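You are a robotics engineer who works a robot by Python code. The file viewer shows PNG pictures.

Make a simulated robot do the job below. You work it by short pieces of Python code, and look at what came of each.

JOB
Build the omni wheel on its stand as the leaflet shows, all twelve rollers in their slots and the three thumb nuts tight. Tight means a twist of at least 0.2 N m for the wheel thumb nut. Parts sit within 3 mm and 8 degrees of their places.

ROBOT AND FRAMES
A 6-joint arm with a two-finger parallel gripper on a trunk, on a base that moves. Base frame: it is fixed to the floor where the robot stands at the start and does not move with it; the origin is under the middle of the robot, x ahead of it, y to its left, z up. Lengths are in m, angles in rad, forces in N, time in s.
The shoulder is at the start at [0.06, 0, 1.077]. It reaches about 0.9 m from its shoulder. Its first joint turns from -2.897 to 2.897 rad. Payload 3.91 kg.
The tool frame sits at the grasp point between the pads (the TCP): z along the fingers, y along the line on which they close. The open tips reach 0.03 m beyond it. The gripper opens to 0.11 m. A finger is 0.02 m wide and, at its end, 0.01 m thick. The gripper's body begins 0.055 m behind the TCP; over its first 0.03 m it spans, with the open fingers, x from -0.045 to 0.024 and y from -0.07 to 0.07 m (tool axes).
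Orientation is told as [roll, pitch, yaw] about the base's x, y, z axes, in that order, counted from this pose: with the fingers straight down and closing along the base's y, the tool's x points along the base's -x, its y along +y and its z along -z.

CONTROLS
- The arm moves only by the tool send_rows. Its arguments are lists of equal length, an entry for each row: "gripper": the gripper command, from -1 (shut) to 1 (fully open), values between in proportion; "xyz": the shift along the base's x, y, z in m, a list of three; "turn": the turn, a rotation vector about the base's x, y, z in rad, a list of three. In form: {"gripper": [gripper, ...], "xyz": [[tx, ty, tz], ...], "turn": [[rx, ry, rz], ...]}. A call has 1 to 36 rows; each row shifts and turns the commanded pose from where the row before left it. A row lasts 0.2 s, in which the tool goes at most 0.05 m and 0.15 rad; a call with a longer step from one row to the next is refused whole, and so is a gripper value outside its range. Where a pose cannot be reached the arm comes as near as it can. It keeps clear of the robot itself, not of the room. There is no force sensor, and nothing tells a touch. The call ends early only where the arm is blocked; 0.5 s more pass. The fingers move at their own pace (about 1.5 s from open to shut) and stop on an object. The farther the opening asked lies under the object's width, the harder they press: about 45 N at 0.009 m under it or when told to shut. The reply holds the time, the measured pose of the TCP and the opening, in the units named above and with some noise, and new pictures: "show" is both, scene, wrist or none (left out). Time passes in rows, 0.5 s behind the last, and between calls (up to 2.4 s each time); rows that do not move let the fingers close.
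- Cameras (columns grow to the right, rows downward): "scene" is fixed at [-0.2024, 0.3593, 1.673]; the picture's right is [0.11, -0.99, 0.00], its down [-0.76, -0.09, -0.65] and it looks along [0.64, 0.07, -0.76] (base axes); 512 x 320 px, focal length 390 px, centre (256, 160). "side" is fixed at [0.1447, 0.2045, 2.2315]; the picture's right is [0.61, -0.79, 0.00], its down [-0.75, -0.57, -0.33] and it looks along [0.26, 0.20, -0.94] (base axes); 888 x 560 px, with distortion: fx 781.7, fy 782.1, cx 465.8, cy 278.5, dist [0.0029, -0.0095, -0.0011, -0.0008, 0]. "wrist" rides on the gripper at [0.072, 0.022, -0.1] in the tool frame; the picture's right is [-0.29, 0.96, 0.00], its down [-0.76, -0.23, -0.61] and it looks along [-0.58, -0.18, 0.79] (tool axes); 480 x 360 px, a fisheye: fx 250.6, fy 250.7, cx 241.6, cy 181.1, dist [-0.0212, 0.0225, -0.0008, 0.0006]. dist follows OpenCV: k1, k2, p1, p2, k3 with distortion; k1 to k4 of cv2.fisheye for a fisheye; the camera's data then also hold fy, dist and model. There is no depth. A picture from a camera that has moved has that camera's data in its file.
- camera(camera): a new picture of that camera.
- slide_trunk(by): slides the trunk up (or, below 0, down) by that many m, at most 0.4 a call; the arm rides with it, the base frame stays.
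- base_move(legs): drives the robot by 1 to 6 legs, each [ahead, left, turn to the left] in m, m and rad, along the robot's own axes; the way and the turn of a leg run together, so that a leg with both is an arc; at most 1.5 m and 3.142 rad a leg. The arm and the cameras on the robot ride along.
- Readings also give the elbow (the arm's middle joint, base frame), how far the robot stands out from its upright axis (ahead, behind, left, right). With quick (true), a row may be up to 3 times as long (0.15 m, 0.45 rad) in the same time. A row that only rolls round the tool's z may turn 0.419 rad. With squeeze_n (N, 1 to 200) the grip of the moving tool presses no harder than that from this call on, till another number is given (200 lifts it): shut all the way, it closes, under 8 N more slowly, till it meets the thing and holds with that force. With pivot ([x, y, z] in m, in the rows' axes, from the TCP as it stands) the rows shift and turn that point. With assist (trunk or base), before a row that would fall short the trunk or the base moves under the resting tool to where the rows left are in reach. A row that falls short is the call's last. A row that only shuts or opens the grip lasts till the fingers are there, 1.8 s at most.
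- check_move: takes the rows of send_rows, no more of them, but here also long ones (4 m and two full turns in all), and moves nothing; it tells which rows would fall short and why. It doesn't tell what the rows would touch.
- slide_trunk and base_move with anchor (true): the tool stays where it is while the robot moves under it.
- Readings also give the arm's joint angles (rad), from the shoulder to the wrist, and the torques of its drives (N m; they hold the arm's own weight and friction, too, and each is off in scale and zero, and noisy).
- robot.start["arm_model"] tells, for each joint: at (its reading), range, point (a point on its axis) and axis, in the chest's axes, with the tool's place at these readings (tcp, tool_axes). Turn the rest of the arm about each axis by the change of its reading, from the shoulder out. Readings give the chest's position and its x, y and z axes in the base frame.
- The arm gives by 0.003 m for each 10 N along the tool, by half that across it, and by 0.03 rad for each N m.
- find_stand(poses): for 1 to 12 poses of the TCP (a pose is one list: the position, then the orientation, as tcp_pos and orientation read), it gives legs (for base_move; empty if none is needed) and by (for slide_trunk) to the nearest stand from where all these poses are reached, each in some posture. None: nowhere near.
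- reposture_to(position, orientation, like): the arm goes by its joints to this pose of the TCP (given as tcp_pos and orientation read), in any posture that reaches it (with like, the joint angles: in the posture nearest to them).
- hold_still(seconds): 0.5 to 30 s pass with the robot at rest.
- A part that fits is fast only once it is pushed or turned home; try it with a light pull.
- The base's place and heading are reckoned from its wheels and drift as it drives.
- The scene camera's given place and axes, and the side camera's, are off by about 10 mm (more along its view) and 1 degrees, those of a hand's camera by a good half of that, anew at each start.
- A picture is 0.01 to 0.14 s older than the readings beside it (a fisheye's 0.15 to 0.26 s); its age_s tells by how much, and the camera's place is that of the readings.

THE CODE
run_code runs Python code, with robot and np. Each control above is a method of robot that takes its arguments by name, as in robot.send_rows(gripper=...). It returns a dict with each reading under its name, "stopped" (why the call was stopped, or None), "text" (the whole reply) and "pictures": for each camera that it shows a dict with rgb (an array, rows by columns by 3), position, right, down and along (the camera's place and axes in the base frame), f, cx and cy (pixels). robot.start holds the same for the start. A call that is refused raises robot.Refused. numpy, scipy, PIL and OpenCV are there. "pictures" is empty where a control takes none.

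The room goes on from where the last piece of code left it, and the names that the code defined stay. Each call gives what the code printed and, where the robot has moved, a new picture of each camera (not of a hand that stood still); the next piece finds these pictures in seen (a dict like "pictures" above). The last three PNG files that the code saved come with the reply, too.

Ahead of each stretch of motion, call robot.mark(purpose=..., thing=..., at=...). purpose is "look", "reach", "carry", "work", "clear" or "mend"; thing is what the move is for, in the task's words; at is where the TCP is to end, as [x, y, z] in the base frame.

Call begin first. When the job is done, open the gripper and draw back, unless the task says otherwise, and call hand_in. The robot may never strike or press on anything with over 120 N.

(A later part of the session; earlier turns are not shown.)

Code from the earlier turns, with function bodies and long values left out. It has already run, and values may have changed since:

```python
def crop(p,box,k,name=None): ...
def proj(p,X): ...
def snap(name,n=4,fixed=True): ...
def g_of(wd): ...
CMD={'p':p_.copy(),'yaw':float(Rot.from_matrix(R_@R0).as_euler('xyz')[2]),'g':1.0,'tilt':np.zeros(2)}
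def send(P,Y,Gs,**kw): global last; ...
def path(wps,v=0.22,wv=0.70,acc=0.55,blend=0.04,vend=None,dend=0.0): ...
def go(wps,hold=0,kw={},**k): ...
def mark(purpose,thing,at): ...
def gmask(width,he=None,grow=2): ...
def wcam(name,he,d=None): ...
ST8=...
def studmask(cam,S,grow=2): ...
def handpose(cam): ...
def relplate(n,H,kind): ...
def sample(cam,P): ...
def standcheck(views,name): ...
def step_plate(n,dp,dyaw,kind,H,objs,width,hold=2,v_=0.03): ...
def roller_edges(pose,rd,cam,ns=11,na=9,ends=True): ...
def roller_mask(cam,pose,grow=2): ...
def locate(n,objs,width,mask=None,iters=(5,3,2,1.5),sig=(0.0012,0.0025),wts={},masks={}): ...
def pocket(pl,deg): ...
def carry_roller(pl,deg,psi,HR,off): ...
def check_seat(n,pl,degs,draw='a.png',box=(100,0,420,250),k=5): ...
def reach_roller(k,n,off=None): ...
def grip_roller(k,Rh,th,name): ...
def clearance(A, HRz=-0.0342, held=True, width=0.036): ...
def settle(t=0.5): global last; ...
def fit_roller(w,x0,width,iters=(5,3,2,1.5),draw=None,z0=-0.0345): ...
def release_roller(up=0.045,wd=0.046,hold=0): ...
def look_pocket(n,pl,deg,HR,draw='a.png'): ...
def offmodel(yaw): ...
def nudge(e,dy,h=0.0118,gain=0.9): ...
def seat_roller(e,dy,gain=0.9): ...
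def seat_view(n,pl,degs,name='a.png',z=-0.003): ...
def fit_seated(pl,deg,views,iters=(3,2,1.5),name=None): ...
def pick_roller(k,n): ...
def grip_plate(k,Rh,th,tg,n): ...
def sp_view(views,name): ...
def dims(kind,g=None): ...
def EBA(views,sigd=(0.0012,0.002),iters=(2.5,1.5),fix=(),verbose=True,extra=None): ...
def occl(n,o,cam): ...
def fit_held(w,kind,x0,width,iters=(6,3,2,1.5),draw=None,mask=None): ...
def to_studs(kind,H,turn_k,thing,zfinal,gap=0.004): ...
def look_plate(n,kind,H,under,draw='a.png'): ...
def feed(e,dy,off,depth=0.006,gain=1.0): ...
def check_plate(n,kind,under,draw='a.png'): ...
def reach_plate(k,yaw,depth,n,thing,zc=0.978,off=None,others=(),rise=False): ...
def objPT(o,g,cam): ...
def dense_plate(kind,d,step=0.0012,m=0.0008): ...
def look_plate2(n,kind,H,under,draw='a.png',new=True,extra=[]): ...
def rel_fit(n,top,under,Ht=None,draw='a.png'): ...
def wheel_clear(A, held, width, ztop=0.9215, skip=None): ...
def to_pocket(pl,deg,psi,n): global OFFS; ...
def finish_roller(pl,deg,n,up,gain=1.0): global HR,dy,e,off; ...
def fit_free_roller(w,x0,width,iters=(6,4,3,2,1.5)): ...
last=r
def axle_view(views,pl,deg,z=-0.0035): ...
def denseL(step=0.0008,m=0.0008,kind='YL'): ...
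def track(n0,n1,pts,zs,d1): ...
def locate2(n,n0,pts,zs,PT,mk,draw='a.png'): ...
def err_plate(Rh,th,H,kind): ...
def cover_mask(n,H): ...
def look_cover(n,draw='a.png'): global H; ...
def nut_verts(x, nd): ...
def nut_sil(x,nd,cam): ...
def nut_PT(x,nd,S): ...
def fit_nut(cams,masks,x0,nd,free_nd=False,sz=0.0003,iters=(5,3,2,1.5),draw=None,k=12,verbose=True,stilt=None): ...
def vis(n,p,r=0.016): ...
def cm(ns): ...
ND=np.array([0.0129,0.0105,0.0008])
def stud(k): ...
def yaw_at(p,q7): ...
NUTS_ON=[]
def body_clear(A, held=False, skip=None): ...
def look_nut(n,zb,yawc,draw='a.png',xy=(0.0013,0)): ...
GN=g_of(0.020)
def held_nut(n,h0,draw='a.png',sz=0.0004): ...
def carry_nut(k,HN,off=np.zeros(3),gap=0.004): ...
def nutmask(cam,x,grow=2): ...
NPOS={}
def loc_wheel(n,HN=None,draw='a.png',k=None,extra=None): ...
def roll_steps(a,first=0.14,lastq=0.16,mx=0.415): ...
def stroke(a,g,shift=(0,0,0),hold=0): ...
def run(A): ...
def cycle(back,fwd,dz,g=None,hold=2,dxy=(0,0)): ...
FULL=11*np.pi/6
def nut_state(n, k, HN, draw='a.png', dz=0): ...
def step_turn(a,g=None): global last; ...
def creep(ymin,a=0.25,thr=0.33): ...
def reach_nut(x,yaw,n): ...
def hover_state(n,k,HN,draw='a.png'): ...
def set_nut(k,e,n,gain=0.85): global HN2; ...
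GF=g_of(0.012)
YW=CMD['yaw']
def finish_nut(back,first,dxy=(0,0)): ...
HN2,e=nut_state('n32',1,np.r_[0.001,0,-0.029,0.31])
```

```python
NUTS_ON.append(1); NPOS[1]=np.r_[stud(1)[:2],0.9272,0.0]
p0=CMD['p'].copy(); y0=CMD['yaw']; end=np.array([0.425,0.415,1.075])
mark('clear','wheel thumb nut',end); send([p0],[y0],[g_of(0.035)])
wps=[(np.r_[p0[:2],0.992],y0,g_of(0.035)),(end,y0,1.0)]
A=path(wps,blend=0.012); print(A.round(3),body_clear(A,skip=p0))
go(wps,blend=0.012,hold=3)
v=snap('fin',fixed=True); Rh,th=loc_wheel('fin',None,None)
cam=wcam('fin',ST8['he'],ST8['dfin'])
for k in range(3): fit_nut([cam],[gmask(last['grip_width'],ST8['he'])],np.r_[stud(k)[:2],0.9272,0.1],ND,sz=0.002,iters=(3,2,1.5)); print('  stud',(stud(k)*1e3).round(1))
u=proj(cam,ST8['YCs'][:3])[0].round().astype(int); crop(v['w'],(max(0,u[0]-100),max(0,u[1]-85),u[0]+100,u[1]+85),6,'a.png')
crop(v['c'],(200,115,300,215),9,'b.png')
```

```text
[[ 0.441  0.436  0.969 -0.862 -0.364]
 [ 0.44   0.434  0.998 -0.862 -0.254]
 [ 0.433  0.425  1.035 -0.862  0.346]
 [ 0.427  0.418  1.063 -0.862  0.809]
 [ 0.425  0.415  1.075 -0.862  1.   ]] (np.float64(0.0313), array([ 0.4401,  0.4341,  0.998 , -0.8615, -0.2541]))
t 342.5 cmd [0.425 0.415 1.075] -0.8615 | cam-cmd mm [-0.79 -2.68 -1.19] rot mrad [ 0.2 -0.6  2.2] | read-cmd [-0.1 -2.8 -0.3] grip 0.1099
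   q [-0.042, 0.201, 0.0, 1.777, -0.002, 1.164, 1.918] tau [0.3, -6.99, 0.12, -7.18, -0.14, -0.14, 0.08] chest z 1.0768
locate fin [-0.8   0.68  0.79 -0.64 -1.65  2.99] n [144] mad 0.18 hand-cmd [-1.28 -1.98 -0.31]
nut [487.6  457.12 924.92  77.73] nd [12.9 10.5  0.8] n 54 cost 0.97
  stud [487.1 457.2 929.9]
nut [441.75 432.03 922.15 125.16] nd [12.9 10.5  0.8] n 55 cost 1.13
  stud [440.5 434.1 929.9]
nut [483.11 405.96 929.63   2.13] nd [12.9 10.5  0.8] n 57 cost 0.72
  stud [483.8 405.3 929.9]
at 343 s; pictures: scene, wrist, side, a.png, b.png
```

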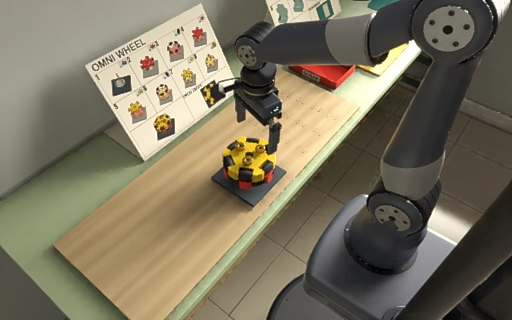

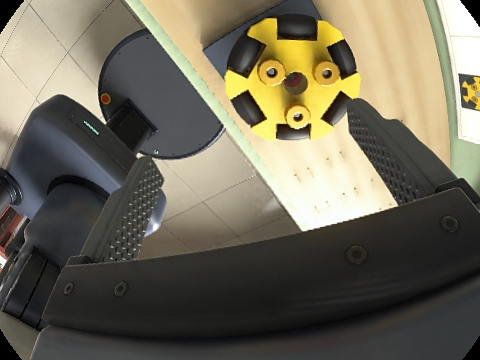

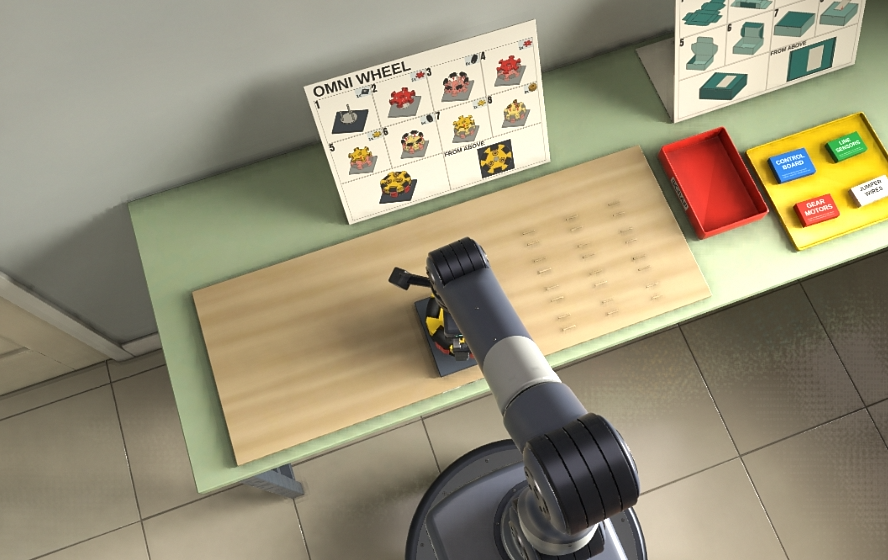

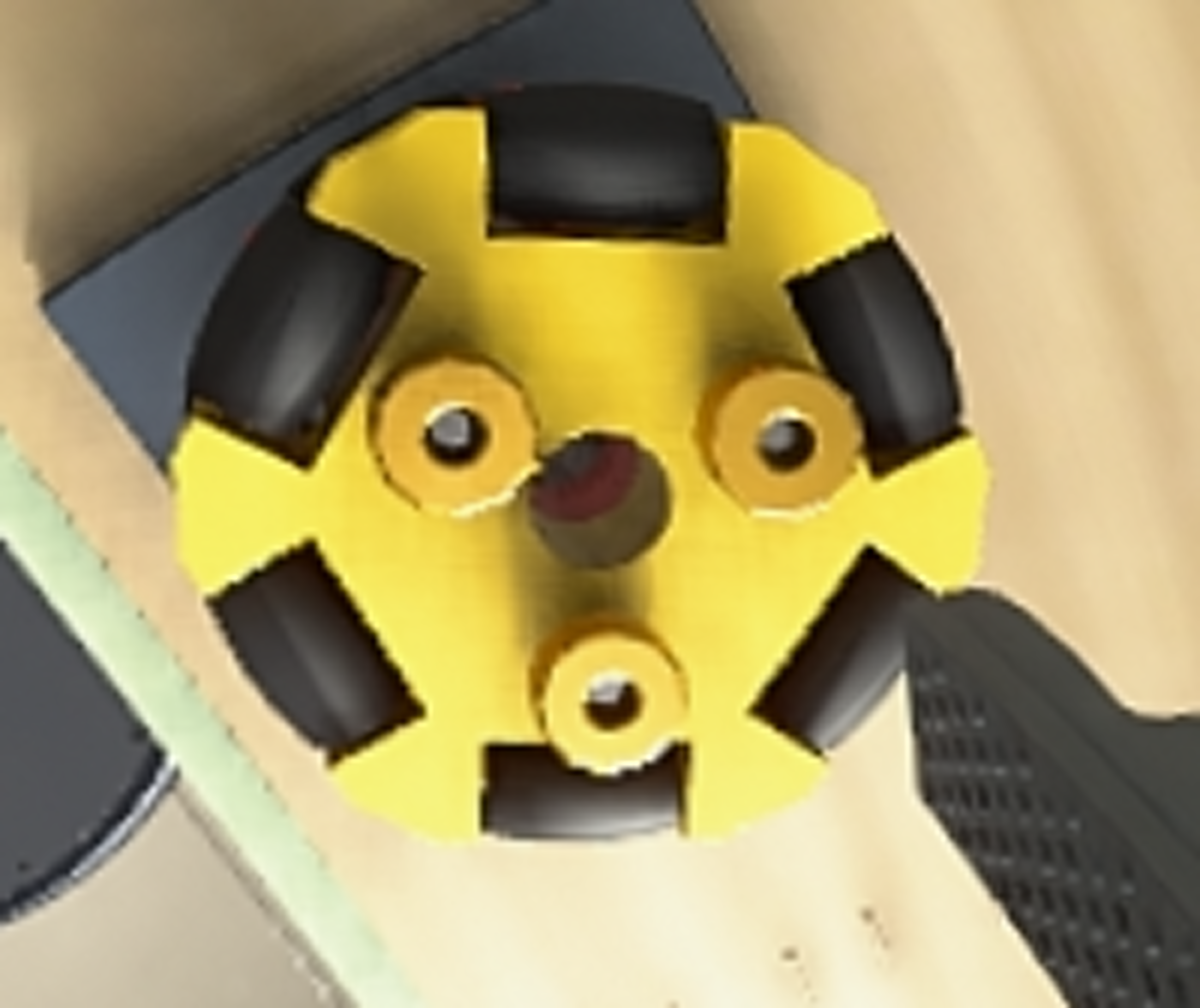

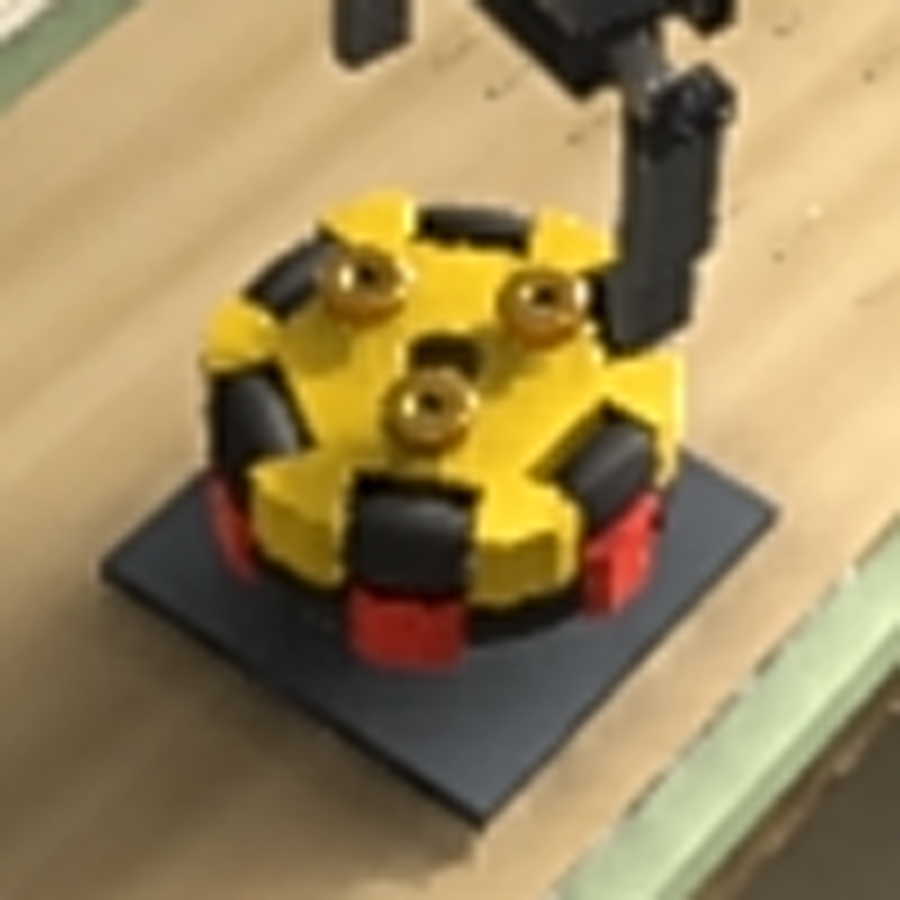

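Request:
hand_in()

```text
Handed in.
```

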